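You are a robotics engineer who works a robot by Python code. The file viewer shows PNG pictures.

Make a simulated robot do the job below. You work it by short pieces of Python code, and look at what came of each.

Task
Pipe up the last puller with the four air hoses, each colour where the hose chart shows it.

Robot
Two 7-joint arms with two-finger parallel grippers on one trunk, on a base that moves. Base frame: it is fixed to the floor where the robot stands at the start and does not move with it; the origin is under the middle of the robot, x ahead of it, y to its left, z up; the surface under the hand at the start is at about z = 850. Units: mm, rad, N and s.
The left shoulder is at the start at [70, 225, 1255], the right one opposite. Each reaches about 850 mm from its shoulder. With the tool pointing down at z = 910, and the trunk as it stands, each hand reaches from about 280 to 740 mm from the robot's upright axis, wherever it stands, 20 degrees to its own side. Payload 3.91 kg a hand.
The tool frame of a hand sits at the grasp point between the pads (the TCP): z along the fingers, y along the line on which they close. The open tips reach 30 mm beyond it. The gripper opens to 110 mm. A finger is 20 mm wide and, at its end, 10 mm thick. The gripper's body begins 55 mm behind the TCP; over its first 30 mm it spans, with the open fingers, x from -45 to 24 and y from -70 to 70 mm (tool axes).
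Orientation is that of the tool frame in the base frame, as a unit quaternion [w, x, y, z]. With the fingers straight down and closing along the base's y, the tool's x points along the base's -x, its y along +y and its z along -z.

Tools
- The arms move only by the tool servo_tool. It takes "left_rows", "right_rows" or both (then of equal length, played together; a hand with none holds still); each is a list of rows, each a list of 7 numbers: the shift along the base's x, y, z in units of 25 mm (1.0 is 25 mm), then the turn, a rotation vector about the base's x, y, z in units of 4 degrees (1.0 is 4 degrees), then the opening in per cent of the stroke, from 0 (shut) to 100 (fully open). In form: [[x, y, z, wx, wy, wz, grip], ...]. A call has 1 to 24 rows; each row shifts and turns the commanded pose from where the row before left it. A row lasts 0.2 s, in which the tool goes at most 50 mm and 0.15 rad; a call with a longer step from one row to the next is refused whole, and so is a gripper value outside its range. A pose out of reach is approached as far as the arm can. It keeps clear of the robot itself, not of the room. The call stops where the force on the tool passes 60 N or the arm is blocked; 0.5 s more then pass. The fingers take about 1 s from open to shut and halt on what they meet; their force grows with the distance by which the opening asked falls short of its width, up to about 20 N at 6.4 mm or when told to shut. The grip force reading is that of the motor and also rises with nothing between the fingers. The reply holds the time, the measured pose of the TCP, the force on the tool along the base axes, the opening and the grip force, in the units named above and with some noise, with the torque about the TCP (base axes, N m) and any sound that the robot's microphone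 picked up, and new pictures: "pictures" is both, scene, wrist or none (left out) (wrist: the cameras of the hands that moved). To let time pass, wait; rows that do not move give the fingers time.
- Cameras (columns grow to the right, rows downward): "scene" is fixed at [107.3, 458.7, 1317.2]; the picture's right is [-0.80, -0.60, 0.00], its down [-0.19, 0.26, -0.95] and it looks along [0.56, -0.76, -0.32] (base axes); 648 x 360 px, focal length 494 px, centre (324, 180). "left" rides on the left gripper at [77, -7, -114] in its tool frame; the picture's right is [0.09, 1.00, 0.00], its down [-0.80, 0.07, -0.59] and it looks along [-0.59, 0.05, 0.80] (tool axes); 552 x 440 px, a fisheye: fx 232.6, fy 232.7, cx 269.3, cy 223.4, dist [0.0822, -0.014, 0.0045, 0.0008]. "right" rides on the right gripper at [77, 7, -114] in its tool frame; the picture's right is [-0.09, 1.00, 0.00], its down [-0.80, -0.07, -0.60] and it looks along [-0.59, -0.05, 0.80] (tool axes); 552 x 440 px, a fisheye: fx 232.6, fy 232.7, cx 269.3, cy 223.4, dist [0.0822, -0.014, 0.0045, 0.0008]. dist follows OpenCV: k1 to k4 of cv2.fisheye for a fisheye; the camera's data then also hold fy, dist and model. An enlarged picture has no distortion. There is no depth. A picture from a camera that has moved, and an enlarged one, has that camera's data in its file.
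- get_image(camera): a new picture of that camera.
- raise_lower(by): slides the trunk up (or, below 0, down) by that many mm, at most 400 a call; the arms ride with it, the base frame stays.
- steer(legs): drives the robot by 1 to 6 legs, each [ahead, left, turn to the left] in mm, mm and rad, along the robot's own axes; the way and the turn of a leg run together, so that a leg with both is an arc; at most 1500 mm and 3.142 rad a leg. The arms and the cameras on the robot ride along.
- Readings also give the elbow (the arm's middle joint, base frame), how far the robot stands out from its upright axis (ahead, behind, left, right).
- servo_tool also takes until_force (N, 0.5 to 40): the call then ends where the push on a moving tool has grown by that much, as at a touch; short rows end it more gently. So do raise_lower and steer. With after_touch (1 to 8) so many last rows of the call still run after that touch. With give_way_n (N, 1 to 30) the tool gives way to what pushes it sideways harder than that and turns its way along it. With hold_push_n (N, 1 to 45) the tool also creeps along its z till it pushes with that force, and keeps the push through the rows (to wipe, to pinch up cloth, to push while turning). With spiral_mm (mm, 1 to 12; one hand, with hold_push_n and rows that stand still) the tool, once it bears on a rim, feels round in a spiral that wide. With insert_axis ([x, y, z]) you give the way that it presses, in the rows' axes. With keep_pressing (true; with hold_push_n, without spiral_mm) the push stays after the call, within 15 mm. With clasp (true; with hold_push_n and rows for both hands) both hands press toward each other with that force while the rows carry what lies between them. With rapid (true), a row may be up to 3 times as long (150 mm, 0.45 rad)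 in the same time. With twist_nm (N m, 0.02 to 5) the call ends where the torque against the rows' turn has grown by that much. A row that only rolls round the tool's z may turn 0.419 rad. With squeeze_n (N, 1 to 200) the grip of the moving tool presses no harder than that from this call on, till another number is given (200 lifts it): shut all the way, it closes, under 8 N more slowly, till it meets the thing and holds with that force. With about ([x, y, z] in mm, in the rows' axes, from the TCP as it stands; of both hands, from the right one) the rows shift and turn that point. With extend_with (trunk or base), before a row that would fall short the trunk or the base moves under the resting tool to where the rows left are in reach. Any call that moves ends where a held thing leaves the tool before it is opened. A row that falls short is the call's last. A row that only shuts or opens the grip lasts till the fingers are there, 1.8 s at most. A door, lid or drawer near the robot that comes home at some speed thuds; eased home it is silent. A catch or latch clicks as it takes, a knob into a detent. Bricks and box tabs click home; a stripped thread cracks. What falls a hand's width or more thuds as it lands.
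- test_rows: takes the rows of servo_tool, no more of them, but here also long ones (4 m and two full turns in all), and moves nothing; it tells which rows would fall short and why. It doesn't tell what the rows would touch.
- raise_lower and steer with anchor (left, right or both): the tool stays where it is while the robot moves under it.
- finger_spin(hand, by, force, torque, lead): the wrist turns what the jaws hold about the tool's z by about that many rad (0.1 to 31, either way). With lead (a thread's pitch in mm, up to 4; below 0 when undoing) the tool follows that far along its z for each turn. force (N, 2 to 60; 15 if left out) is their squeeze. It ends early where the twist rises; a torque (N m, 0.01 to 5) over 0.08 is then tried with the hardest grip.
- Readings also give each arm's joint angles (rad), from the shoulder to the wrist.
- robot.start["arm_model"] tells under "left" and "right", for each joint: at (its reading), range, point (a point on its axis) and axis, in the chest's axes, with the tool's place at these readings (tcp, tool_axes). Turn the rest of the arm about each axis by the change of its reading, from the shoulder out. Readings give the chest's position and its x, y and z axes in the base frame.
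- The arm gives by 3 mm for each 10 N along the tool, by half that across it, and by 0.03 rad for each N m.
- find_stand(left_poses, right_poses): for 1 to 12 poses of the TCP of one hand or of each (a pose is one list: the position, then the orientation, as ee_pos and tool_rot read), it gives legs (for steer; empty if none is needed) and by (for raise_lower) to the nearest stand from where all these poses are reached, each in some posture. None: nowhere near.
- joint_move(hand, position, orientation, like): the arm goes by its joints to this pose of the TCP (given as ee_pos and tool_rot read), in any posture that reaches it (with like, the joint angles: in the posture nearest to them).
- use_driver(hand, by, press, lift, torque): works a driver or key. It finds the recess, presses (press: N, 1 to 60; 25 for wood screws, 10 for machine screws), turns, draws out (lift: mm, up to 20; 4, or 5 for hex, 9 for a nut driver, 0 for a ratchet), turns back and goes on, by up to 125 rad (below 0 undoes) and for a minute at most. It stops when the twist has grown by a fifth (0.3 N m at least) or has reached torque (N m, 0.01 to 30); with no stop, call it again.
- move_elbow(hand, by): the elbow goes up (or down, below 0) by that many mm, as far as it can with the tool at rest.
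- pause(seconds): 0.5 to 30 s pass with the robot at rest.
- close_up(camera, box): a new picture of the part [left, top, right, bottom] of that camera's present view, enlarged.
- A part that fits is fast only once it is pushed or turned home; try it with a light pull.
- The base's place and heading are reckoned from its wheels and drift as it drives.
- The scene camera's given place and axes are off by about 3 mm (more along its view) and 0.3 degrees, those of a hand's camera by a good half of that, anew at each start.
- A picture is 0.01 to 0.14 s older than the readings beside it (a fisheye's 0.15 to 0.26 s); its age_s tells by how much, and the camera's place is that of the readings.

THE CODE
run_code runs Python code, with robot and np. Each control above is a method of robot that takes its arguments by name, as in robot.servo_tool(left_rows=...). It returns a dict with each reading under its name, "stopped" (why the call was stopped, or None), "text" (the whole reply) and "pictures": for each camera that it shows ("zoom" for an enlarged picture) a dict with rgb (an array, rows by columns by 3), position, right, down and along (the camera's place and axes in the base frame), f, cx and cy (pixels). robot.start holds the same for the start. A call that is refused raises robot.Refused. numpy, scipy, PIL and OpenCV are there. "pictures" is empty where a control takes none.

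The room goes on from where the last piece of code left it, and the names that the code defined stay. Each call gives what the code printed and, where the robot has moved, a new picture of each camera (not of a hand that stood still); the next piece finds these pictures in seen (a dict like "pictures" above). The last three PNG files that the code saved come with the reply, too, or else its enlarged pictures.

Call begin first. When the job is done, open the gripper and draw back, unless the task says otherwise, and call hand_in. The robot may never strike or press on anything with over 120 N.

Request:
begin()

```text
The code runs in /workdir/runs/start0.
t: 0.0
left_ee_pos: [510.1, 55.3, 1251.6]
left_tool_rot: [0.0, 0.0, 1.0, 0.001]
left_ft_force: [0.7, 0.8, 0.1]
left_moment: [-0.02, 0.0, 0.01]
left_opening: 110.3
left_gripper_force: 0.1
left_joint angles: [2.482, 0.091, -2.161, 1.297, -1.461, 0.983, 2.546]
left_elbow: [262.9, 237.5, 1483.9]
right_ee_pos: [343.5, -282.3, 1202.3]
right_tool_rot: [-0.001, 0.0, 1.0, 0.001]
right_ft_force: [-0.9, 0.0, -0.4]
right_moment: [-0.01, -0.02, 0.01]
right_opening: 110.0
right_gripper_force: 0.2
right_joint angles: [0.021, 2.307, 0.49, 2.234, -1.379, 0.855, 2.508]
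right_elbow: [83.3, -441.7, 1466.5]
trunk travel left (down, up): [-750.0, 190.0]
robot x, y, heading: [-1.7, -2.6, -0.003]
stands out: [560.0, 265.0, 311.0, 522.0]
chest position: [4.8, -2.2, 1255.2]
chest axes: [[1.0, 0.0, -0.0033], [0.0, 1.0, 0.0013], [0.0033, -0.0013, 1.0]]
at 0 s; pictures: scene, right, left
```

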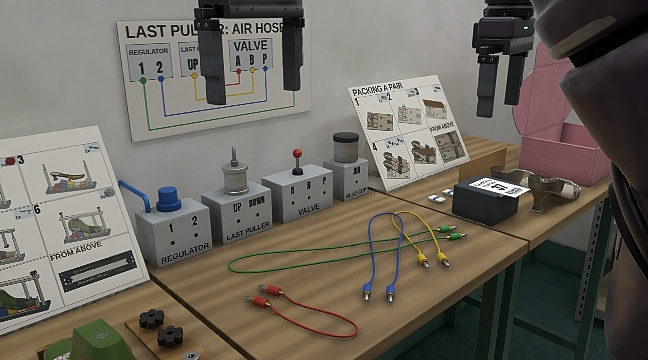

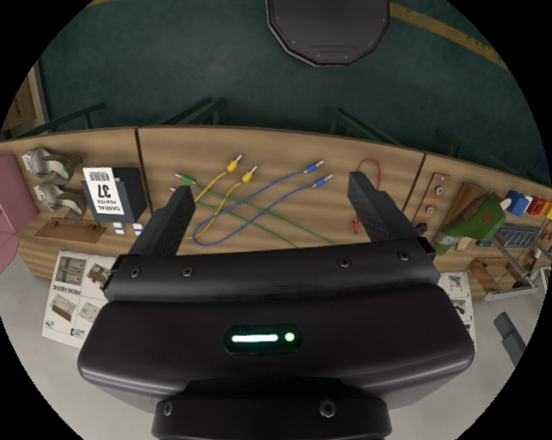

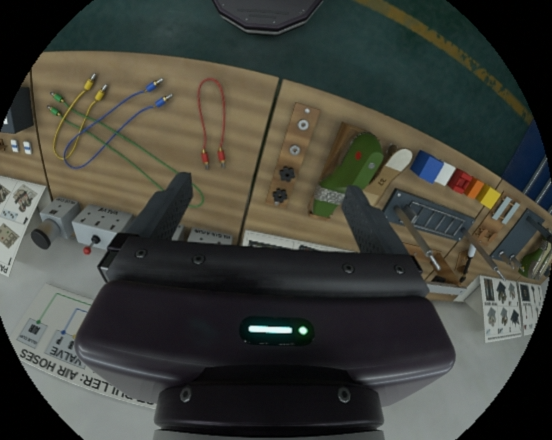

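```python
print(robot.start.keys())
for k,v in robot.start['pictures'].items():
    print(k,{a:b for a,b in v.items() if a!='rgb'})
print(robot.start['arm_model'])
r=robot.close_up(camera='scene',box=[110,0,330,150])
r=robot.close_up(camera='scene',box=[110,120,390,280])
r=robot.close_up(camera='scene',box=[210,190,490,350])
```

```text
dict_keys(['stopped', 'text', 't', 'left_ee_pos', 'left_tool_rot', 'left_ft_force', 'left_moment', 'left_opening', 'left_gripper_force', 'left_joint angles', 'left_elbow', 'right_ee_pos', 'right_tool_rot', 'right_ft_force', 'right_moment', 'right_opening', 'right_gripper_force', 'right_joint angles', 'right_elbow', 'trunk travel left (down, up)', 'robot x, y, heading', 'stands out', 'chest position', 'chest axes', 'pictures', 'arm_model'])
scene {'position': array([ 107.3,  458.7, 1317.2]), 'right': array([-0.8022, -0.597 ,  0.    ]), 'down': array([-0.194 ,  0.2606, -0.9458]), 'along': array([ 0.5646, -0.7587, -0.3249]), 'f': 494.5, 'cx': 324.0, 'cy': 180.0, 'age_s': 0.036}
right {'position': array([ 266. , -275.5, 1315.8]), 'right': array([8.93e-02, 9.96e-01, 5.00e-04]), 'down': array([ 0.8005, -0.072 ,  0.595 ]), 'along': array([ 0.5927, -0.0528, -0.8036]), 'f': 232.6, 'cx': 269.3, 'cy': 223.4, 'fy': 232.7, 'dist': array([ 0.0822, -0.014 ,  0.0045,  0.0008]), 'model': 'fisheye', 'age_s': 0.226}
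left {'position': array([ 431.2,   49.1, 1367.2]), 'right': array([-0.0894,  0.996 ,  0.001 ]), 'down': array([0.8012, 0.0712, 0.5942]), 'along': array([ 0.5917,  0.0539, -0.8043]), 'f': 232.6, 'cx': 269.3, 'cy': 223.4, 'fy': 232.7, 'dist': array([ 0.0822, -0.014 ,  0.0045,  0.0008]), 'model': 'fisheye', 'age_s': 0.16}
{'left': {'at': [2.48203, 0.09128, -2.16107, 1.2973, -1.46102, 0.98332, 2.54626], 'range': [[-1.15192, 2.96706], [-0.40143, 2.56563], [-2.56563, 2.56563], [0.03491, 2.51327], [-1.46608, 1.46608], [-2.00713, 2.00713], [-3.00197, 3.00197]], 'point': [[65.8, 156.6, 0.2], [65.8, 226.6, 0.1], [120.5, 234.9, 71.1], [257.8, 237.7, 231.2], [447.4, 23.9, 232.2], [499.3, 58.8, 190.9], [499.7, 58.7, 135.9]], 'axis': [[0.0, -1.0, 0.0013], [-0.7923, 0.0008, 0.6102], [-0.6077, -0.0921, -0.7888], [0.6273, 0.5536, -0.5478], [-0.4535, -0.3122, -0.8348], [-0.5606, 0.8281, -0.0051], [-0.0066, 0.0017, 1.0]], 'slides': [False, False, False, False, False, False, False], 'tcp': [500.6, 58.5, 0.9], 'tool_axes': [[-1.0, 0.0002, -0.0066], [0.0002, 1.0, -0.0017], [0.0066, -0.0017, -1.0]]}, 'right': {'at': [0.02059, 2.30733, 0.49131, 2.23367, -1.37933, 0.85434, 2.50734], 'range': [[-1.15192, 2.96706], [-0.40143, 2.56563], [-2.56563, 2.56563], [0.03491, 2.51327], [-1.46608, 1.46608], [-2.00713, 2.00713], [-3.00197, 3.00197]], 'point': [[65.8, -153.4, 0.6], [65.8, -223.4, 0.7], [64.4, -290.0, 61.2], [78.4, -439.1, 209.8], [287.9, -245.8, 190.2], [333.7, -279.4, 141.2], [334.0, -279.4, 86.2]], 'axis': [[0.0, -1.0, 0.0013], [-0.9997, 0.0, -0.0239], [-0.0161, -0.74, 0.6724], [-0.4873, 0.593, 0.641], [0.5246, -0.388, 0.7578], [0.5926, 0.8055, 0.0021], [0.0057, -0.0016, -1.0]], 'slides': [False, False, False, False, False, False, False], 'tcp': [334.8, -279.7, -48.7], 'tool_axes': [[-1.0, 0.0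, -0.0057], [0.0, 1.0, -0.0016], [0.0057, -0.0016, -1.0]]}}
at 0 s; pictures: 002_zoom.png, 003_zoom.png, 004_zoom.png
```

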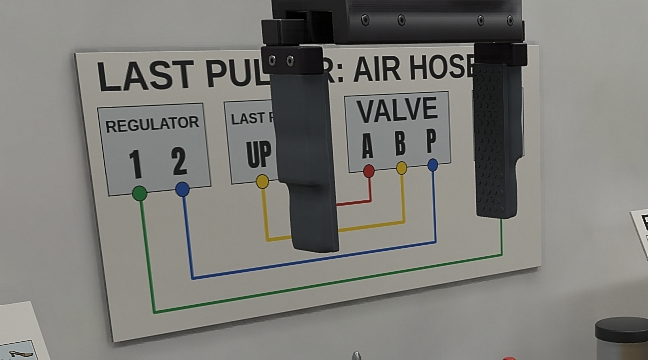

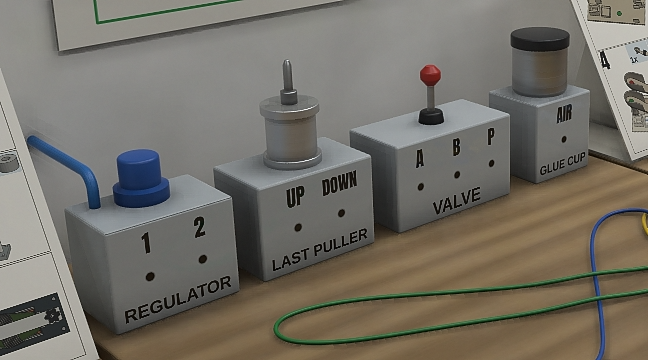

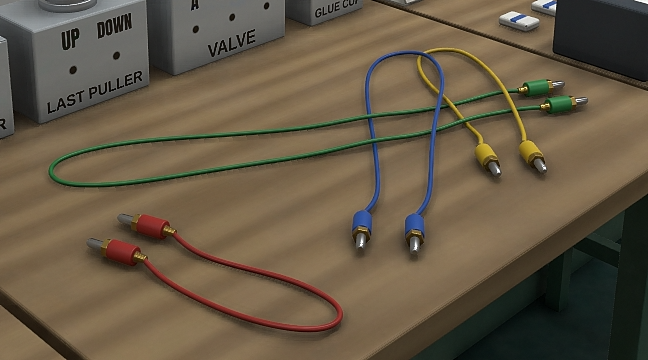

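```python
import cv2
from PIL import Image
from scipy.spatial.transform import Rotation as Rot
def q2R(q): return Rot.from_quat([q[1],q[2],q[3],q[0]]).as_matrix()
def R2q(R):
    q=Rot.from_matrix(R).as_quat(); return [q[3],q[0],q[1],q[2]]
def ray(p,u,v):
    if p.get('model')=='fisheye':
        K=np.array([[p['f'],0,p['cx']],[0,p['fy'],p['cy']],[0,0,1.]])
        xd=(u-p['cx'])/p['f']; yd=(v-p['cy'])/p['fy']
        rd=np.hypot(xd,yd); k=p['dist']; th=rd
        for i in range(20):
            f=th*(1+k[0]*th**2+k[1]*th**4+k[2]*th**6+k[3]*th**8)-rd
            df=1+3*k[0]*th**2+5*k[1]*th**4+7*k[2]*th**6+9*k[3]*th**8
            th-=f/df
        s=np.sin(th)/max(rd,1e-9)
        d=np.array([xd*s,yd*s,np.cos(th)])
    else:
        d=np.array([(u-p['cx'])/p['f'],(v-p['cy'])/p.get('fy',p['f']),1.])
    w=d[0]*np.array(p['right'])+d[1]*np.array(p['down'])+d[2]*np.array(p['along'])
    return np.array(p['position'],float),w/np.linalg.norm(w)
def proj(p,X):
    d=np.array(X,float)-p['position']
    x,y,z=d@p['right'],d@p['down'],d@p['along']
    if p.get('model')=='fisheye':
        r=np.hypot(x,y); th=np.arctan2(r,z); k=p['dist']
        rd=th*(1+k[0]*th**2+k[1]*th**4+k[2]*th**6+k[3]*th**8)
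        return np.array([p['cx']+p['f']*rd*x/max(r,1e-9),p['cy']+p['fy']*rd*y/max(r,1e-9)])
    return np.array([p['cx']+p['f']*x/z,p['cy']+p.get('fy',p['f'])*y/z])
def onplane(p,u,v,val,ax=2):
    o,d=ray(p,u,v); return o+d*(val-o[ax])/d[ax]
def tri(obs):
    A=np.zeros((3,3));b=np.zeros(3);rs=[]
    for p,u,v in obs:
        o,d=ray(p,u,v); M=np.eye(3)-np.outer(d,d); A+=M;b+=M@o; rs.append((o,M))
    X=np.linalg.solve(A,b)
    return X,[round(float(np.linalg.norm(M@(X-o))),2) for o,M in rs]
np.set_printoptions(precision=2,suppress=True,linewidth=160)
S=dict(robot.start)
def upd(r):
    for k,v in r.items():
        if k not in('pictures',): S[k]=v
    return r
def pose(h): return np.array(S[h+'_ee_pos'],float),q2R(S[h+'_tool_rot'])
GR={'left':100,'right':100}
def mkrows(h,P=None,R=None,g=None,step=40,astep=0.12,n=None,frm=None):
    p0,R0=frm if frm is not None else pose(h)
    dp=np.zeros(3) if P is None else np.array(P,float)-p0
    dr=np.zeros(3) if R is None else Rot.from_matrix(R@R0.T).as_rotvec()
    if n is None: n=max(1,int(np.ceil(max(np.linalg.norm(dp)/step,np.linalg.norm(dr)/astep))))
    if g is None: g=GR[h]
    return [list(dp/n/25)+list(np.degrees(dr)/n/4)+[g] for i in range(n)]
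def show(r,h):
    print(h,'t',r['t'],'pos',np.array(r[h+'_ee_pos']),'q',np.round(r[h+'_tool_rot'],3).tolist(),'F',r[h+'_ft_force'],'M',r[h+'_moment'],'open',r[h+'_opening'],'gf',r[h+'_gripper_force'],'stopped',r['stopped'])
def go(h,P=None,R=None,g=None,step=40,astep=0.12,n=None,pictures='none',quiet=False,**kw):
    rows=mkrows(h,P,R,g,step,astep,n)
    if g is not None: GR[h]=g
    while rows:
        r=upd(robot.servo_tool(**{h+'_rows':rows[:24]},pictures=pictures,**kw)); rows=rows[24:]
        if r['stopped']: break
    if not quiet or r['stopped']: show(r,h)
    return r
r=go('left',[380,200,1300])
print(r['text'])
c1=robot.close_up(camera='scene',box=[110,0,330,150])
```

```text
left t 1.9 pos [ 389.7  188.6 1297.9] q [-0.001, 0.0, 1.0, 0.001] F [0.2, -0.5, 0.6] M [0.02, 0.02, 0.01] open 110.3 gf 0.0 stopped None
t: 1.9
left_ee_pos: [389.7, 188.6, 1297.9]
left_tool_rot: [-0.001, 0.0, 1.0, 0.001]
left_ft_force: [0.2, -0.5, 0.6]
left_moment: [0.02, 0.02, 0.01]
left_opening: 110.3
left_gripper_force: 0.0
left_joint angles: [2.964, 0.496, -2.349, 1.862, -1.464, 1.094, 2.494]
left_elbow: [132.5, 351.3, 1520.6]
left hand out of reach, approached as far as the arm can: row 6 (row 6: joint 1, 5 at its end (1 is at the shoulder); short by 12.0 mm and 0.0 rad)
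right_ee_pos: [343.8, -283.6, 1202.9]
right_tool_rot: [-0.002, 0.0, 1.0, 0.001]
right_ft_force: [0.3, 0.0, 0.3]
right_moment: [0.03, 0.04, 0.01]
right_opening: 110.0
right_gripper_force: 0.0
right_joint angles: [0.016, 2.309, 0.49, 2.227, -1.379, 0.855, 2.503]
right_elbow: [84.1, -441.3, 1460.8]
left joints allow a turn about the tool's z of: [5.411, -0.524]
trunk travel left (down, up): [-750.0, 190.0]
robot x, y, heading: [-1.7, -2.6, -0.003]
stands out: [441.0, 265.0, 430.0, 521.0]
chest position: [4.6, -1.8, 1255.0]
chest axes: [[1.0, 0.0, -0.0032], [0.0, 1.0, 0.001], [0.0032, -0.001, 1.0]]
at 2 s; pictures: scene, left, 006_zoom.png
```

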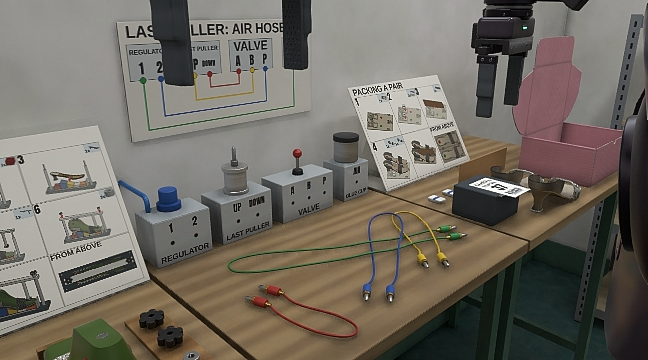

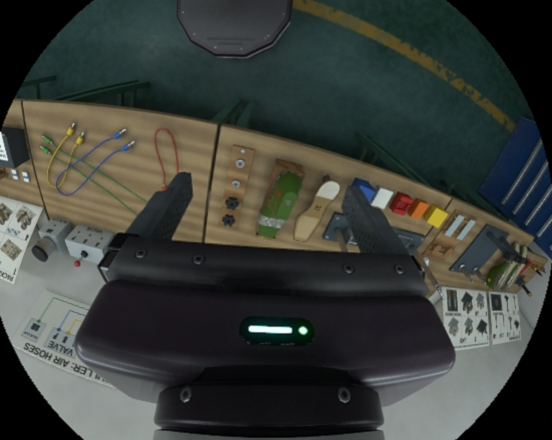

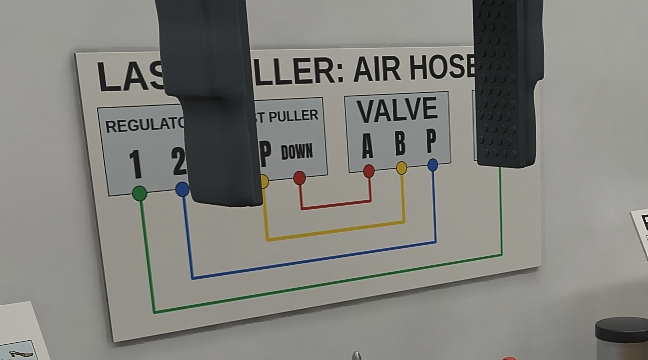

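```python
sc=seen['scene']
pts={'red1':(259,301),'red2':(272,290),'blue1':(367,289),'blue2':(391,290),'yel1':(421,258),'yel2':(441,257),'gr1':(444,229),'gr2':(454,236),
'reg_bl':(159,267),'reg_br':(212,248),'lp_bl':(224,243),'lp_br':(272,227),'v_bl':(282,223),'v_br':(332,206),'g_bl':(342,201),'g_br':(368,191),'edge1':(245,358),'edge2':(528,243),'edge3':(404,338),'edgeL':(152,279)}
for k,(u,v) in pts.items(): print(k,onplane(sc,u,v,850))
pr=robot.start['pictures']['right']; pl=robot.start['pictures']['left']
print(tri([(sc,367,289),(pr,319,181),(pl,161,101)]))
print(tri([(sc,391,290),(pr,312,167),(pl,152,87)]))
print(tri([(sc,259,301),(pl,221,156)]))
print(tri([(sc,441,257),(pr,232,166),(pl,89,83)]))
```

```text
red1 [630.13 -59.   850.  ]
red2 [636.04 -98.1  850.  ]
blue1 [ 503.29 -201.02  850.  ]
blue2 [ 467.55 -223.49  850.  ]
yel1 [ 478.47 -363.88  850.  ]
yel2 [ 448.26 -391.62  850.  ]
gr1 [ 498.71 -520.91  850.  ]
gr2 [ 466.06 -499.62  850.  ]
reg_bl [866.29 -29.75 850.  ]
reg_br [ 846.27 -144.76  850.  ]
lp_bl [ 843.78 -175.68  850.  ]
lp_br [ 817.48 -297.25  850.  ]
v_bl [ 814.01 -327.72  850.  ]
v_br [ 782.51 -482.43  850.  ]
g_bl [ 781.95 -525.91  850.  ]
g_br [ 767.58 -629.86  850.  ]
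edge1 [544.71  58.79 850.  ]
edge2 [ 326.47 -560.66  850.  ]
edge3 [ 385.07 -116.47  850.  ]
edgeL [838.45   5.47 850.  ]
(array([ 497.69, -184.63,  857.7 ]), [4.26, 1.87, 5.37])
(array([ 463.04, -202.09,  860.21]), [6.38, 0.51, 6.75])
(array([620.28, -45.72, 861.01]), [2.56, 2.56])
(array([ 443.33, -368.6 ,  859.52]), [4.49, 2.82, 4.91])
at 2 s; pictures: none, as the robot has not moved
```

```python
z1=robot.close_up(camera='scene',box=[130,180,280,270]); z1=z1['pictures']['zoom']
z2=robot.close_up(camera='scene',box=[255,150,385,230]); z2=z2['pictures']['zoom']
z3=robot.close_up(camera='scene',box=[355,200,485,280]); z3=z3['pictures']['zoom']
print({a:b for a,b in z1.items() if a!='rgb'},z1['rgb'].shape)
yaw0=-0.164
U=np.array([np.cos(yaw0),np.sin(yaw0),0]);V=np.array([-np.sin(yaw0),np.cos(yaw0),0])
def onU(p,u,v,val):
    o,d=ray(p,u,v); return o+d*(val-o@U)/(d@U)
ports={'1':(171.5,243),'2':(195,235),'UP':(236.5,221),'DOWN':(255.5,215),'A':(291,203),'B':(307,197.5),'P':(322,192.5),'AIR':(354,182)}
for k,(u,v) in ports.items():
    X=onU(sc,u,v,860); print(k,X,X@V)
def Rtool(yaw,tilt):
    R0=np.array([[-1,0,0],[0,1,0],[0,0,-1.]])
    return Rot.from_euler('z',yaw).as_matrix()@Rot.from_euler('y',-tilt).as_matrix()@R0
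print(Rtool(0,np.radians(25)))
T=np.radians(25)
ps=[]
for k in ['1','AIR','DOWN']:
    X=onU(sc,*ports[k],860)-U*25+np.array([0,0,20]); ps.append(list(X)+R2q(Rtool(yaw0,T)))
print(robot.find_stand(right_poses=ps)['text'])
```

```text
{'position': array([ 107.3,  458.7, 1317.2]), 'right': array([-0.8, -0.6,  0. ]), 'down': array([-0.19,  0.26, -0.95]), 'along': array([ 0.56, -0.76, -0.32]), 'f': 1978.2, 'cx': 800.0, 'cy': 0.0, 'age_s': 0.016} (360, 648, 3)
1 [861.75 -60.11 890.38] 81.38671683884382
2 [ 853.4  -110.55  890.64] 30.262050765313724
UP [ 837.15 -208.78  890.88] -69.29686601606028
DOWN [ 828.98 -258.14  890.03] -119.33380576476783
A [ 812.25 -359.24  890.27] -221.8038429607051
B [ 804.01 -408.99  890.62] -272.23770233638066
P [ 795.86 -458.29  890.56] -322.20157969211914
AIR [ 776.85 -573.11  889.95] -438.5871821805441
[[-0.91  0.    0.42]
 [ 0.    1.    0.  ]
 [-0.42  0.   -0.91]]
legs: [[150.0, 0.0, 0.0], [0.0, 0.0, 0.262]]
by: -100.0
at 2 s; pictures: scene, 008_zoom.png, 009_zoom.png, 010_zoom.png
```

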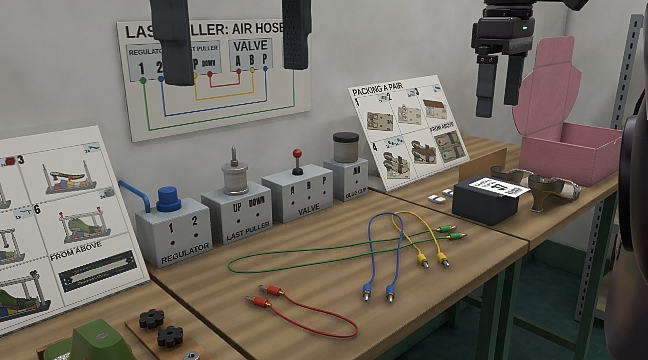

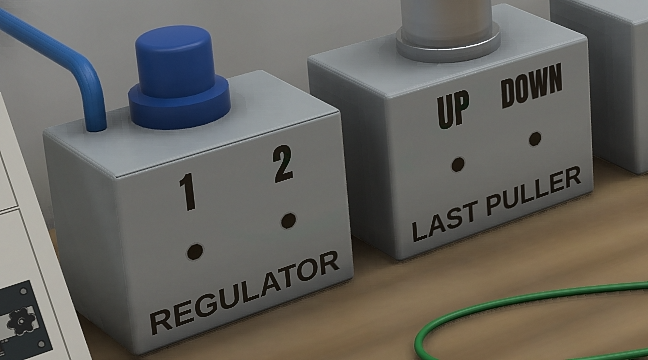

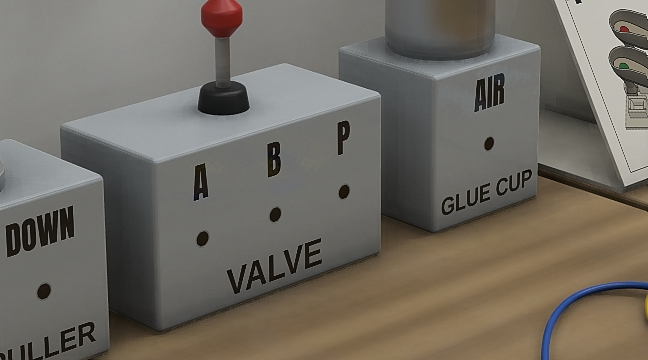

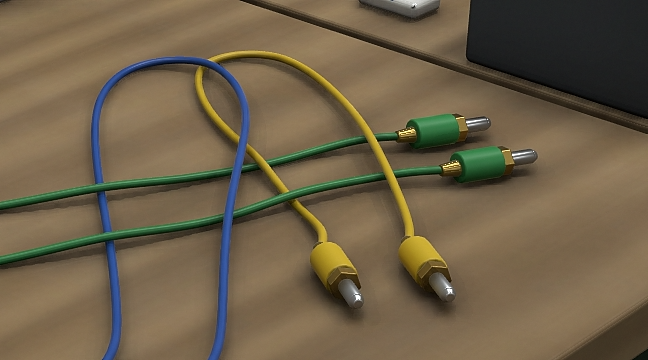

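```python
def projN(p,X):
    d=X-np.array(p['position'])
    x,y,z=d@p['right'],d@p['down'],d@p['along']
    if p.get('model')=='fisheye':
        r=np.maximum(np.hypot(x,y),1e-9); th=np.arctan2(r,z); k=p['dist']
        rd=th*(1+k[0]*th**2+k[1]*th**4+k[2]*th**6+k[3]*th**8)
        return p['cx']+p['f']*rd*x/r,p['cy']+p['fy']*rd*y/r
    return p['cx']+p['f']*x/z,p['cy']+p.get('fy',p['f'])*y/z
def topview(p,name,ur=(380,900),vr=(-560,180),z=854,s=1.3,grid=100):
    us=np.arange(ur[1],ur[0],-1/s); vs=np.arange(vr[1],vr[0],-1/s)
    X=us[:,None,None]*U+vs[None,:,None]*V+np.array([0,0,z])
    a,b=projN(p,X)
    im=cv2.remap(np.ascontiguousarray(p['rgb']),a.astype('f4'),b.astype('f4'),cv2.INTER_CUBIC)
    for u in range(int(np.ceil(ur[0]/grid))*grid,int(ur[1]),grid):
        y=int((ur[1]-u)*s); cv2.line(im,(0,y),(12,y),(255,255,255),1); cv2.putText(im,str(u),(14,y+4),0,0.4,(255,255,255),1)
        for v in range(int(np.ceil(vr[0]/grid))*grid,int(vr[1]),grid):
            x=int((vr[1]-v)*s); cv2.drawMarker(im,(x,y),(255,255,255),cv2.MARKER_CROSS,5,1)
    for v in range(int(np.ceil(vr[0]/grid))*grid,int(vr[1]),grid):
        x=int((vr[1]-v)*s); cv2.putText(im,str(v),(x-12,12),0,0.4,(255,255,255),1)
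    if name: Image.fromarray(im).save(name)
    return im
zz=robot.close_up(camera='scene',box=[140,150,520,360])['pictures']['zoom']
topview(zz,'top.png');
```

```text
at 2 s; pictures: top.png
```

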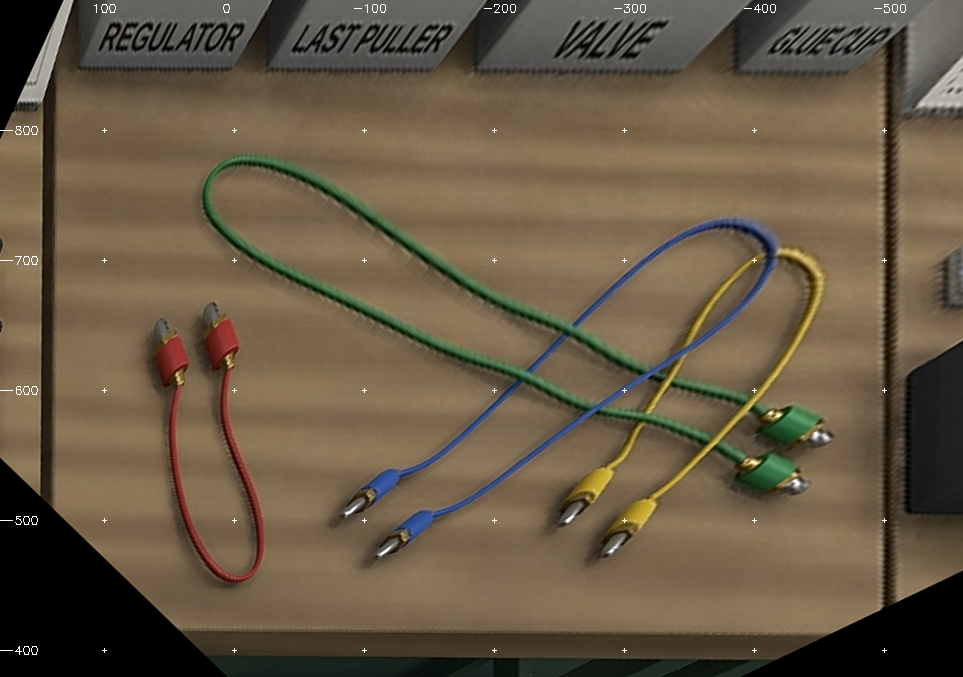

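```python
from scipy.optimize import least_squares
AM=robot.start['arm_model']
def rodr(a,t):
    K=np.array([[0,-a[2],a[1]],[a[2],0,-a[0]],[-a[1],a[0],0]]); return np.eye(3)+np.sin(t)*K+(1-np.cos(t))*K@K
def fk(h,q,full=False):
    m=AM[h]; R=np.eye(3); t=np.zeros(3); pts=[];axs=[]
    for i in range(7):
        a=np.array(m['axis'][i]); a=a/np.linalg.norm(a); p=np.array(m['point'][i])
        pts.append(R@p+t); axs.append(R@a)
        Ri=rodr(a,q[i]-m['at'][i]); t=t+R@(p-Ri@p); R=R@Ri
    P=R@np.array(m['tcp'])+t; Rt=R@np.array(m['tool_axes']).T
    return (P,Rt,pts,axs) if full else (P,Rt)
def ik(h,P,R,q0,margin=0.1,w=0.3):
    rg=np.array(AM[h]['range']); lo=rg[:,0]+margin; hi=rg[:,1]-margin; mid=rg.mean(1); half=(rg[:,1]-rg[:,0])/2
    def f(q):
        p,Rt=fk(h,q); return np.r_[p-P,200*Rot.from_matrix(Rt@R.T).as_rotvec(),w*((q-mid)/half)**3]
    def J(q):
        p,Rt,pts,axs=fk(h,q,True)
        Jm=np.array([np.r_[np.cross(a,p-c),200*a] for a,c in zip(axs,pts)]).T
        return np.vstack([Jm,np.diag(3*w*((q-mid)/half)**2/half)])
    s=least_squares(f,np.clip(q0,lo+1e-3,hi-1e-3),jac=J,bounds=(lo,hi),max_nfev=80)
    return s.x,np.linalg.norm(s.fun[:6])
def W(u,v,z): return U*u+V*v+np.array([0,0,z])
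def tochest(P,R,stand):
    u,v,hd,zc=stand; Rz=Rot.from_euler('z',hd).as_matrix(); o=W(u,v,zc)
    return Rz.T@(P-o),Rz.T@R
tg={'1':(W(830,81,910),0),'1pre':(W(770,81,930),0),'AIR':(W(830,-439,910),0),'DOWN':(W(830,-119,910),0),
'red':(W(620,45,882),10),'blue':(W(510,-115,882),-230),'yel':(W(510,-280,882),-215),'green':(W(560,-420,882),-105)}
qr=np.array(S['right_joint angles'])
for stand in [(110,0,yaw0,1155),(110,-40,0.05,1155),(120,-60,0.1,1155),(110,0,yaw0,1255),(110,-40,0.05,1255),(110,-40,0.05,1080)]:
    print(stand)
    for k,(P,yw) in tg.items():
        Pc,Rc=tochest(P,Rtool(yaw0+np.radians(yw),T),stand)
        q0=np.array([0.8,1.0,0,1.5,-0.5,0.5,2.3+np.radians(yw)])
        q,e=ik('right',Pc,Rc,q0)
        print('  ',k,q,round(e,1),fk('right',q,True)[2][3].round())
```

```text
(110, 0, -0.164, 1155)
   1 [ 1.24 -0.3  -0.55  0.46 -0.58 -1.19  1.14] 9.9 [ 339. -124.  -75.]
   1pre [ 1.35 -0.24 -0.84  0.56 -1.26 -1.02  1.94] 0.0 [ 350. -137.  -48.]
   AIR [ 1.37  0.55 -0.67  0.33 -1.15 -0.62  0.97] 0.0 [ 326. -370.  -35.]
   DOWN [ 1.55  0.21 -1.56  0.76 -1.19 -0.24  2.07] 0.0 [ 363. -267.   -3.]
   red [ 1.69  0.15 -1.81  1.61 -1.22 -0.3   2.84] 0.0 [ 363. -250.   33.]
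   blue [ 1.81  0.77 -1.97  1.89 -1.11  0.49  0.46] 0.0 [ 290. -418.   48.]
   yel [-0.86  2.37  0.44  1.81 -0.94  0.78 -0.11] 0.0 [ 246. -426.  132.]
   green [ 0.07  0.45  0.13  1.94  0.   -1.91  1.65] 47.5 [ 104. -356. -266.]
(110, -40, 0.05, 1155)
   1 [ 1.33 -0.12 -0.69  0.43 -0.97 -1.11  1.64] 0.0 [ 357. -176.  -55.]
   1pre [ 0.97 -0.15 -0.32  1.01 -0.97 -1.62  1.51] 0.0 [ 321. -174. -150.]
   AIR [ 1.37  1.06 -1.23  0.94 -1.21 -0.2   1.58] 0.0 [ 228. -475.  -25.]
   DOWN [ 1.47  0.53 -1.39  1.06 -1.3  -0.42  2.22] 0.0 [ 334. -358.  -21.]
   red [ 1.57  0.35 -1.66  1.69 -1.37 -0.43  2.9 ] 6.8 [ 354. -307.   -1.]
   blue [ 1.77  1.02 -1.92  2.05 -1.13  0.39  0.58] 0.0 [ 237. -469.   30.]
   yel [-0.57  2.15  0.15  2.01 -0.94  0.68 -0.02] 0.0 [ 172. -472.  133.]
   green [-0.64  2.33  0.11  1.94 -1.17  0.18 -1.96] 0.0 [ 206. -439.  156.]
(120, -60, 0.1, 1155)
   1 [ 1.21 -0.08 -0.55  0.61 -0.94 -1.28  1.6 ] 0.0 [ 351. -191.  -87.]
   1pre [ 0.89 -0.14 -0.32  1.13 -0.76 -1.68  1.35] 0.0 [ 308. -176. -171.]
   AIR [ 1.1   1.13 -0.84  1.09 -1.29 -0.35  1.59] 0.0 [ 198. -489.  -51.]
   DOWN [ 1.58  0.59 -1.61  1.18 -1.26 -0.3   2.38] 0.0 [ 326. -374.    4.]
   red [ 0.4   0.1  -0.68  1.86  0.13 -1.8   0.63] 0.0 [ 198. -241. -269.]
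   blue [ 1.74  1.06 -1.88  2.11 -1.13  0.35  0.65] 0.0 [ 227. -476.   23.]
   yel [-0.46  2.1   0.06  2.09 -0.94  0.64  0.04] 0.0 [ 151. -482.  129.]
   green [-0.57  2.31  0.04  2.03 -1.17  0.17 -1.89] 0.0 [ 191. -445.  161.]
(110, 0, -0.164, 1255)
   1 [ 1.11 -0.3  -0.66  0.39 -0.38 -1.    1.03] 17.7 [ 326. -123. -111.]
   1pre [ 1.09 -0.21 -0.82  0.65 -0.85 -1.11  1.58] 0.0 [ 330. -147. -120.]
   AIR [ 1.11  0.47 -0.23  0.34 -0.8  -0.81  0.53] 0.0 [ 316. -357. -101.]
   DOWN [ 1.08  0.15 -0.75  0.7  -0.92 -0.9   1.39] 0.0 [ 336. -256. -128.]
   red [ 1.03  0.19 -1.31  1.43 -1.28 -0.88  2.35] 0.0 [ 325. -261. -147.]
   blue [ 1.41  0.74 -1.79  1.72 -1.15  0.26  0.28] 0.0 [ 297. -411.  -40.]
   yel [ 1.66  0.93 -2.14  1.6  -1.21  0.46 -0.32] 0.0 [ 259. -453.    8.]
   green [ 0.11  0.43  0.01  1.7   0.   -1.91  1.75] 1.2 [ 116. -350. -268.]
(110, -40, 0.05, 1255)
   1 [ 1.14 -0.14 -0.68  0.41 -0.57 -1.05  1.3 ] 0.0 [ 341. -170. -108.]
   1pre [ 1.14  0.01 -0.95  0.77 -1.14 -1.01  2.03] 0.0 [ 344. -210. -112.]
   AIR [ 1.09  0.99 -1.08  0.85 -1.02 -0.22  1.47] 0.0 [ 231. -464.  -73.]
   DOWN [ 0.93  0.39 -0.63  0.99 -1.07 -0.98  1.62] 0.0 [ 301. -328. -154.]
   red [ 1.2   0.34 -1.52  1.55 -1.29 -0.75  2.69] 0.0 [ 337. -304. -102.]
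   blue [ 1.4   0.97 -1.81  1.89 -1.06  0.2   0.42] 0.0 [ 248. -460.  -34.]
   yel [ 1.52  1.26 -1.95  1.8  -1.26  0.32 -0.24] 0.0 [ 174. -504.  -11.]
   green [-1.02  2.31  0.22  1.8  -1.03  0.04 -1.91] 0.0 [ 251. -441.   93.]
(110, -40, 0.05, 1080)
   1 [ 1.47 -0.15 -0.57  0.35 -1.1  -1.19  1.68] 0.0 [ 361. -168.  -10.]
   1pre [ 1.89 -0.04 -1.91  0.86 -1.32  0.08  2.69] 0.0 [ 352. -193.   89.]
   AIR [ 1.8   1.05 -1.72  0.96 -1.25  0.01  1.7 ] 0.0 [ 229. -473.   37.]
   DOWN [ 1.83  0.5  -1.83  1.11 -1.26 -0.05  2.4 ] 0.0 [ 330. -349.   68.]
   red [ 1.81  0.36 -1.71  1.72 -1.37 -0.18  2.9 ] 17.4 [ 346. -311.   67.]
   blue [ 2.05  1.02 -1.98  2.1  -1.18  0.57  0.66] 0.0 [ 223. -469.   73.]
   yel [-0.32  2.22  0.1   2.05 -1.04  0.85 -0.02] 0.0 [ 141. -461.  169.]
   green [-0.41  2.4   0.05  1.98 -1.25  0.34 -2.03] 0.0 [ 172. -424.  197.]
at 2 s; pictures: none, as the robot has not moved
```

```python
tgt=W(110,-30,0); print(tgt)
r=upd(robot.steer(legs=[[float(tgt[0]+1.7),float(tgt[1]+2.6),0.0],[0,0,0.05]]))
print(r['text'])
print({a:b for a,b in r['pictures']['scene'].items() if a!='rgb'})
```

```text
[103.63 -47.56   0.  ]
t: 4.2
left_ee_pos: [482.4, 166.8, 1297.6]
left_tool_rot: [-0.001, -0.025, 1.0, 0.001]
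left_ft_force: [0.4, 0.4, 0.4]
left_moment: [0.03, 0.01, -0.01]
left_opening: 110.3
left_gripper_force: 0.1
left_joint angles: [2.964, 0.494, -2.349, 1.861, -1.464, 1.094, 2.494]
left_elbow: [214.0, 315.5, 1518.1]
right_ee_pos: [460.1, -306.9, 1203.2]
right_tool_rot: [-0.002, -0.025, 1.0, 0.001]
right_ft_force: [0.5, -0.4, 0.8]
right_moment: [-0.02, 0.0, 0.01]
right_opening: 110.0
right_gripper_force: 0.0
right_joint angles: [0.016, 2.309, 0.49, 2.227, -1.377, 0.855, 2.505]
right_elbow: [209.9, -479.0, 1463.1]
trunk travel left (down, up): [-750.0, 190.0]
robot x, y, heading: [101.9, -43.6, 0.048]
stands out: [441.0, 265.0, 431.0, 520.0]
chest position: [106.1, -44.0, 1254.4]
chest axes: [[0.9987, 0.0509, -0.003], [-0.0509, 0.9987, 0.0002], [0.003, -0.0001, 1.0]]
{'position': array([ 107.3,  458.7, 1317.2]), 'right': array([-0.8, -0.6,  0. ]), 'down': array([-0.19,  0.26, -0.95]), 'along': array([ 0.56, -0.76, -0.32]), 'f': 494.5, 'cx': 324.0, 'cy': 180.0, 'age_s': 0.022}
at 4 s; pictures: scene, right, left
```

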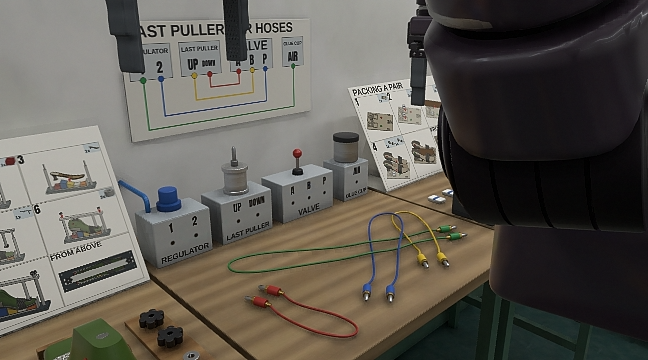

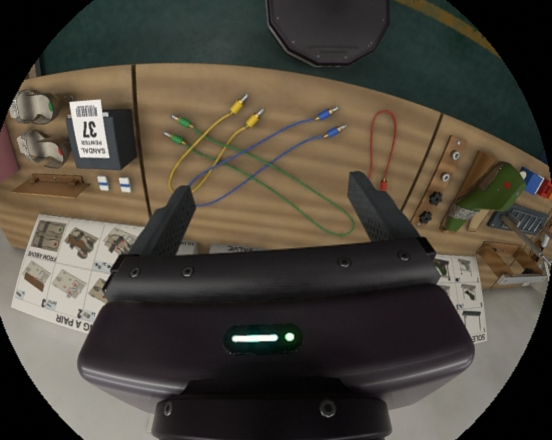

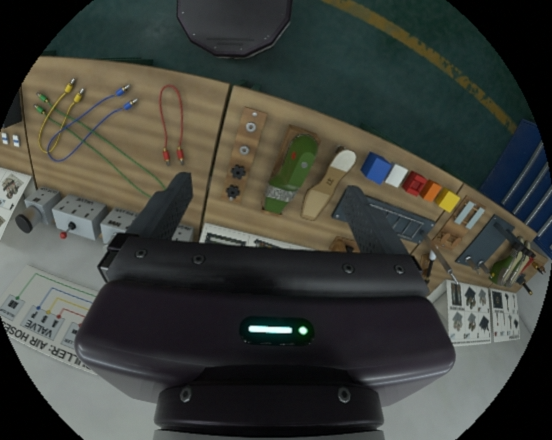

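```python
c=robot.close_up(camera='scene',box=[110,10,330,150])
def chestT():
    return np.array(S['chest position']),np.array(S['chest axes']).T
def ikw(h,P,R,q0=None,**k):
    o,C=chestT()
    if q0 is None: q0=np.array(S[h+'_joint angles'])
    return ik(h,C.T@(P-o),C.T@R,np.array(q0,float),**k)
P=W(680,-170,1060);R=Rtool(yaw0,T)
q,e=ikw('right',P,R,[1.1,0.6,-1,1.3,-1.1,-0.7,1.9]);print(q,e)
rows=mkrows('right',P,R)
print(robot.test_rows(right_rows=rows)['text'])
r=go('right',P,R)
print(r['text'])
```

```text
[ 2.04  0.96 -1.99  1.95 -1.28 -0.16  2.74] 0.0007658095288866105
every row is in reach
right t 5.8 pos [ 643.7 -281.7 1059.1] q [0.214, 0.079, 0.973, -0.019] F [-1.3, 0.5, 0.1] M [0.0, -0.02, 0.03] open 110.0 gf 0.1 stopped None
t: 5.8
left_ee_pos: [482.0, 166.6, 1297.8]
left_tool_rot: [-0.001, -0.025, 1.0, 0.001]
left_ft_force: [0.0, -0.4, 0.8]
left_moment: [0.02, -0.03, -0.02]
left_opening: 110.3
left_gripper_force: 0.0
left_joint angles: [2.971, 0.496, -2.347, 1.864, -1.47, 1.098, 2.494]
left_elbow: [214.2, 317.4, 1517.7]
right_ee_pos: [643.7, -281.7, 1059.1]
right_tool_rot: [0.214, 0.079, 0.973, -0.019]
right_ft_force: [-1.3, 0.5, 0.1]
right_moment: [0.0, -0.02, 0.03]
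right_opening: 110.0
right_gripper_force: 0.1
right_joint angles: [-0.742, 2.339, 0.693, 2.004, -1.018, -0.017, 2.847]
right_elbow: [353.4, -464.9, 1403.3]
right joints allow a turn about the tool's z of: [0.175, -5.934]
trunk travel left (down, up): [-750.0, 190.0]
robot x, y, heading: [102.0, -43.5, 0.048]
stands out: [562.0, 265.0, 431.0, 513.0]
chest position: [109.7, -44.6, 1253.3]
chest axes: [[0.9987, 0.0508, -0.0042], [-0.0508, 0.9987, 0.0004], [0.0042, -0.0002, 1.0]]
at 6 s; pictures: scene, right, 016_zoom.png
```

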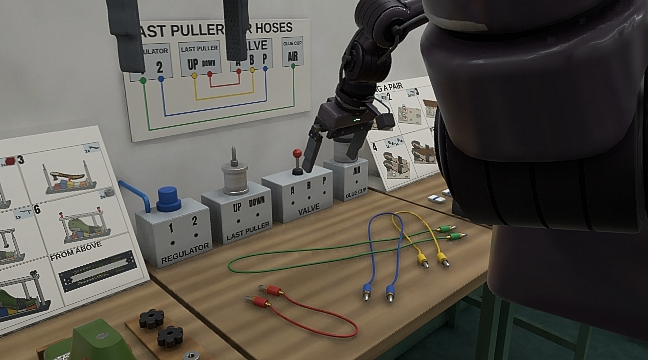

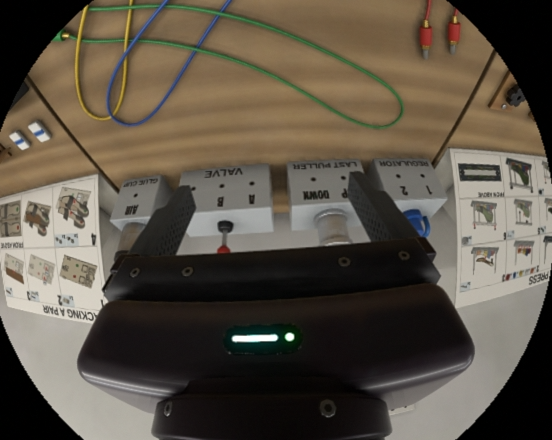

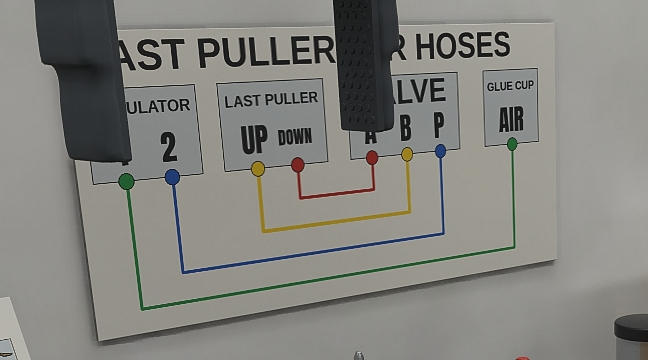

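```python
def img(cam):
    r=robot.get_image(camera=cam); return r['pictures'][cam]
def look(cam,X,half=45,base=None):
    p=base if base is not None else img(cam)
    u,v=proj(p,X); H,Wd=p['rgb'].shape[:2]; hy=half*H/Wd
    u=np.clip(u,half,Wd-half); v=np.clip(v,hy,H-hy)
    box=[int(round(u-half)),int(round(v-hy)),int(round(u+half)),int(round(v+hy))]
    return robot.close_up(camera=cam,box=box)['pictures']['zoom']
PV={'1':81,'2':30,'UP':-69,'DOWN':-119,'A':-222,'B':-272,'P':-322,'AIR':-439}
views=[]
z=look('right',W(860,-170,890),110); views.append(z)
print({a:b for a,b in z.items() if a!='rgb'},z['rgb'].shape)
go('right',W(720,-170,950),Rtool(yaw0,T))
z=look('right',W(860,-170,890),130); views.append(z)
for k in PV: print(k,proj(z,W(860,PV[k],890)))
```

```text
{'position': array([ 529. , -254.2, 1131.2]), 'right': array([0.24, 0.97, 0.03]), 'down': array([ 0.46, -0.15,  0.88]), 'along': array([ 0.85, -0.19, -0.48]), 'f': 501.3, 'cx': 259.6, 'cy': 387.5, 'age_s': 0.243} (552, 552, 3)
right t 6.9 pos [ 685.5 -283.6  952.3] q [0.216, 0.08, 0.973, -0.016] F [0.0, -0.2, 0.2] M [0.02, 0.0, -0.01] open 110.0 gf 0.0 stopped None
1 [661.12 244.7 ]
2 [579.6  250.56]
UP [425.55 261.63]
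DOWN [349.79 267.08]
A [197.82 278.  ]
B [125.98 283.16]
P [ 55.35 288.24]
AIR [-105.33  299.79]
at 7 s; pictures: scene, right, 021_zoom.png, 024_zoom.png
```

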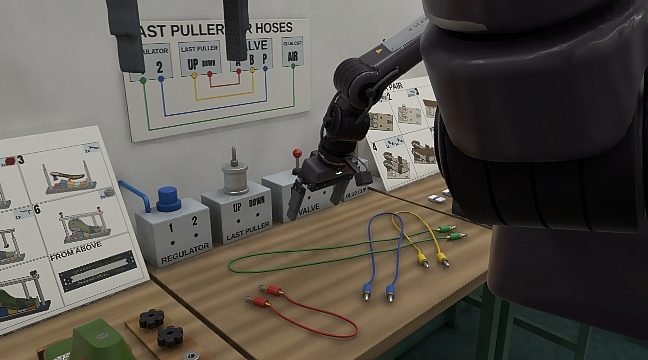

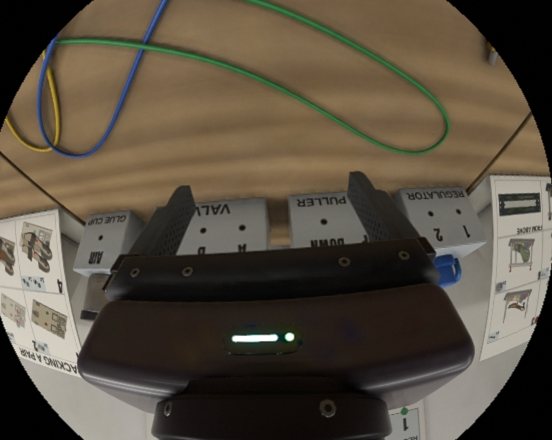

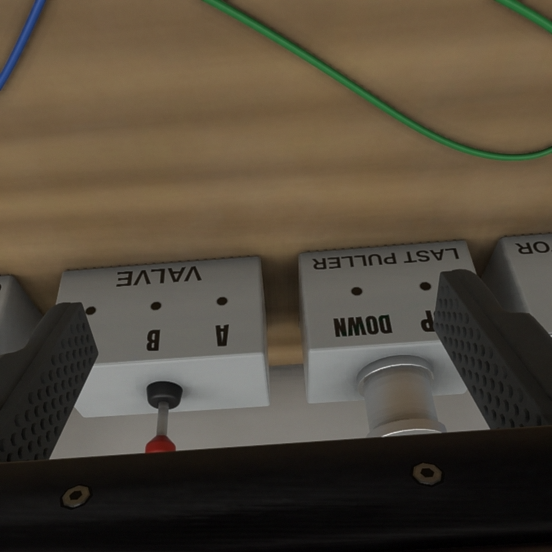

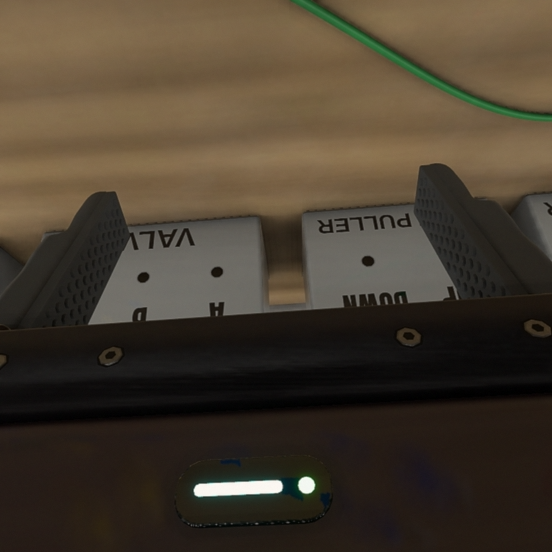

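```python
def uvz(X): return np.array([X@U,X@V,X[2]])
def hole(p,X,rad=None,dia=7.):
    u,v=proj(p,X); dist=(X-p['position'])@p['along']; px=p['f']/dist
    rad=int(rad or 11*px)
    g=p['rgb'].astype(float).mean(2); H,Wd=g.shape
    x0,y0=int(u)-rad,int(v)-rad
    if x0<0 or y0<0 or x0+2*rad>=Wd or y0+2*rad>=H: return None
    w=g[y0:y0+2*rad+1,x0:x0+2*rad+1]; bg=np.median(w)
    m=(w<0.62*bg).astype('u1'); n,lab,st,cen=cv2.connectedComponentsWithStats(m)
    best=None
    for i in range(1,n):
        x,y,ww,hh,a=st[i]
        if x==0 or y==0 or x+ww>=w.shape[1] or y+hh>=w.shape[0]: continue
        if not(0.3<a/(np.pi*(dia*px/2)**2)<1.7) or a/(ww*hh)<0.62: continue
        d=np.hypot(cen[i][0]-rad,cen[i][1]-rad)
        if best is None or d<best[0]: best=(d,cen[i][0]+x0,cen[i][1]+y0,ww/px,hh/px)
    return None if best is None else best[1:]
for k,a,b in [('DOWN',(357,291),(368,261)),('A',(222,301),(217,272)),('B',(156,306),(143,277))]:
    X,e=tri([(views[0],*a),(views[1],*b)]); print(k,uvz(X),e)
X,e=tri([(views[0],222,301),(views[1],217,272)]); off=uvz(X)-np.array([860,-222,890])
PE={k:W(860+off[0],PV[k]+off[1],890+off[2]) for k in PV}
obs={k:[] for k in PV}
def survey(keys,half=40):
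    b=img('right')
    for k in keys:
        z=look('right',PE[k],half,b); h=hole(z,PE[k])
        print(k,None if h is None else np.round(h,1),end=' | ')
        if h: obs[k].append((z,h[0],h[1]))
    print()
survey(['DOWN','A','B','1','2','AIR'])
go('right',W(780,-285,985),Rtool(yaw0,T)); survey(['DOWN','A','B','P','AIR'])
go('right',W(770,-400,975),Rtool(yaw0,T)); survey(['A','B','P','AIR'])
go('right',W(690,-360,1040),Rtool(yaw0,T)); survey(['UP','DOWN','A','B','P','AIR'])
for k in obs:
    if len(obs[k])>1:
        X,e=tri(obs[k]); print(k,uvz(X),e)
```

```text
DOWN [ 880.85 -102.57  875.5 ] [0.58, 0.58]
A [ 877.8  -211.42  877.27] [0.83, 0.83]
B [ 874.21 -264.42  879.38] [1.56, 1.56]
DOWN [293.8 271.8   9.    7.6] | A [275.9 273.7   8.9   7.9] | B [262.4 274.8   8.8   7.8] | 1 None | 2 None | AIR None | 
right t 8.9 pos [ 720.6 -408.3  985.7] q [0.219, 0.079, 0.972, -0.019] F [-0.5, 0.2, -0.5] M [0.02, -0.01, -0.01] open 110.0 gf 0.0 stopped None
DOWN None | A None | B [282.3 256.4   9.4   7.2] | P [255.  255.8   9.2   7.2] | AIR None | 
right t 10.1 pos [ 694.5 -515.9  975.3] q [0.216, 0.08, 0.973, -0.016] F [-0.5, 0.2, 0.4] M [0.01, 0.0, -0.01] open 110.0 gf 0.0 stopped None
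A None | B None | P None | AIR [269.5 262.1   9.1   7.5] | 
right t 11.2 pos [ 619.7 -470.5 1036.2] q [0.213, 0.081, 0.973, -0.019] F [0.1, -0.4, -0.1] M [0.01, 0.0, -0.01] open 110.0 gf 0.0 stopped None
UP None | DOWN None | A None | B None | P [283.5 265.1   8.9   7.2] | AIR [265.  265.7   8.7   7.2] | 
B [ 858.85 -260.11  886.7 ] [0.25, 0.25]
P [ 850.43 -311.3   892.84] [0.38, 0.38]
AIR [ 841.24 -423.91  899.84] [0.19, 0.19]
at 11 s; pictures: scene, right, 051_zoom.png, 052_zoom.png, 053_zoom.png
```

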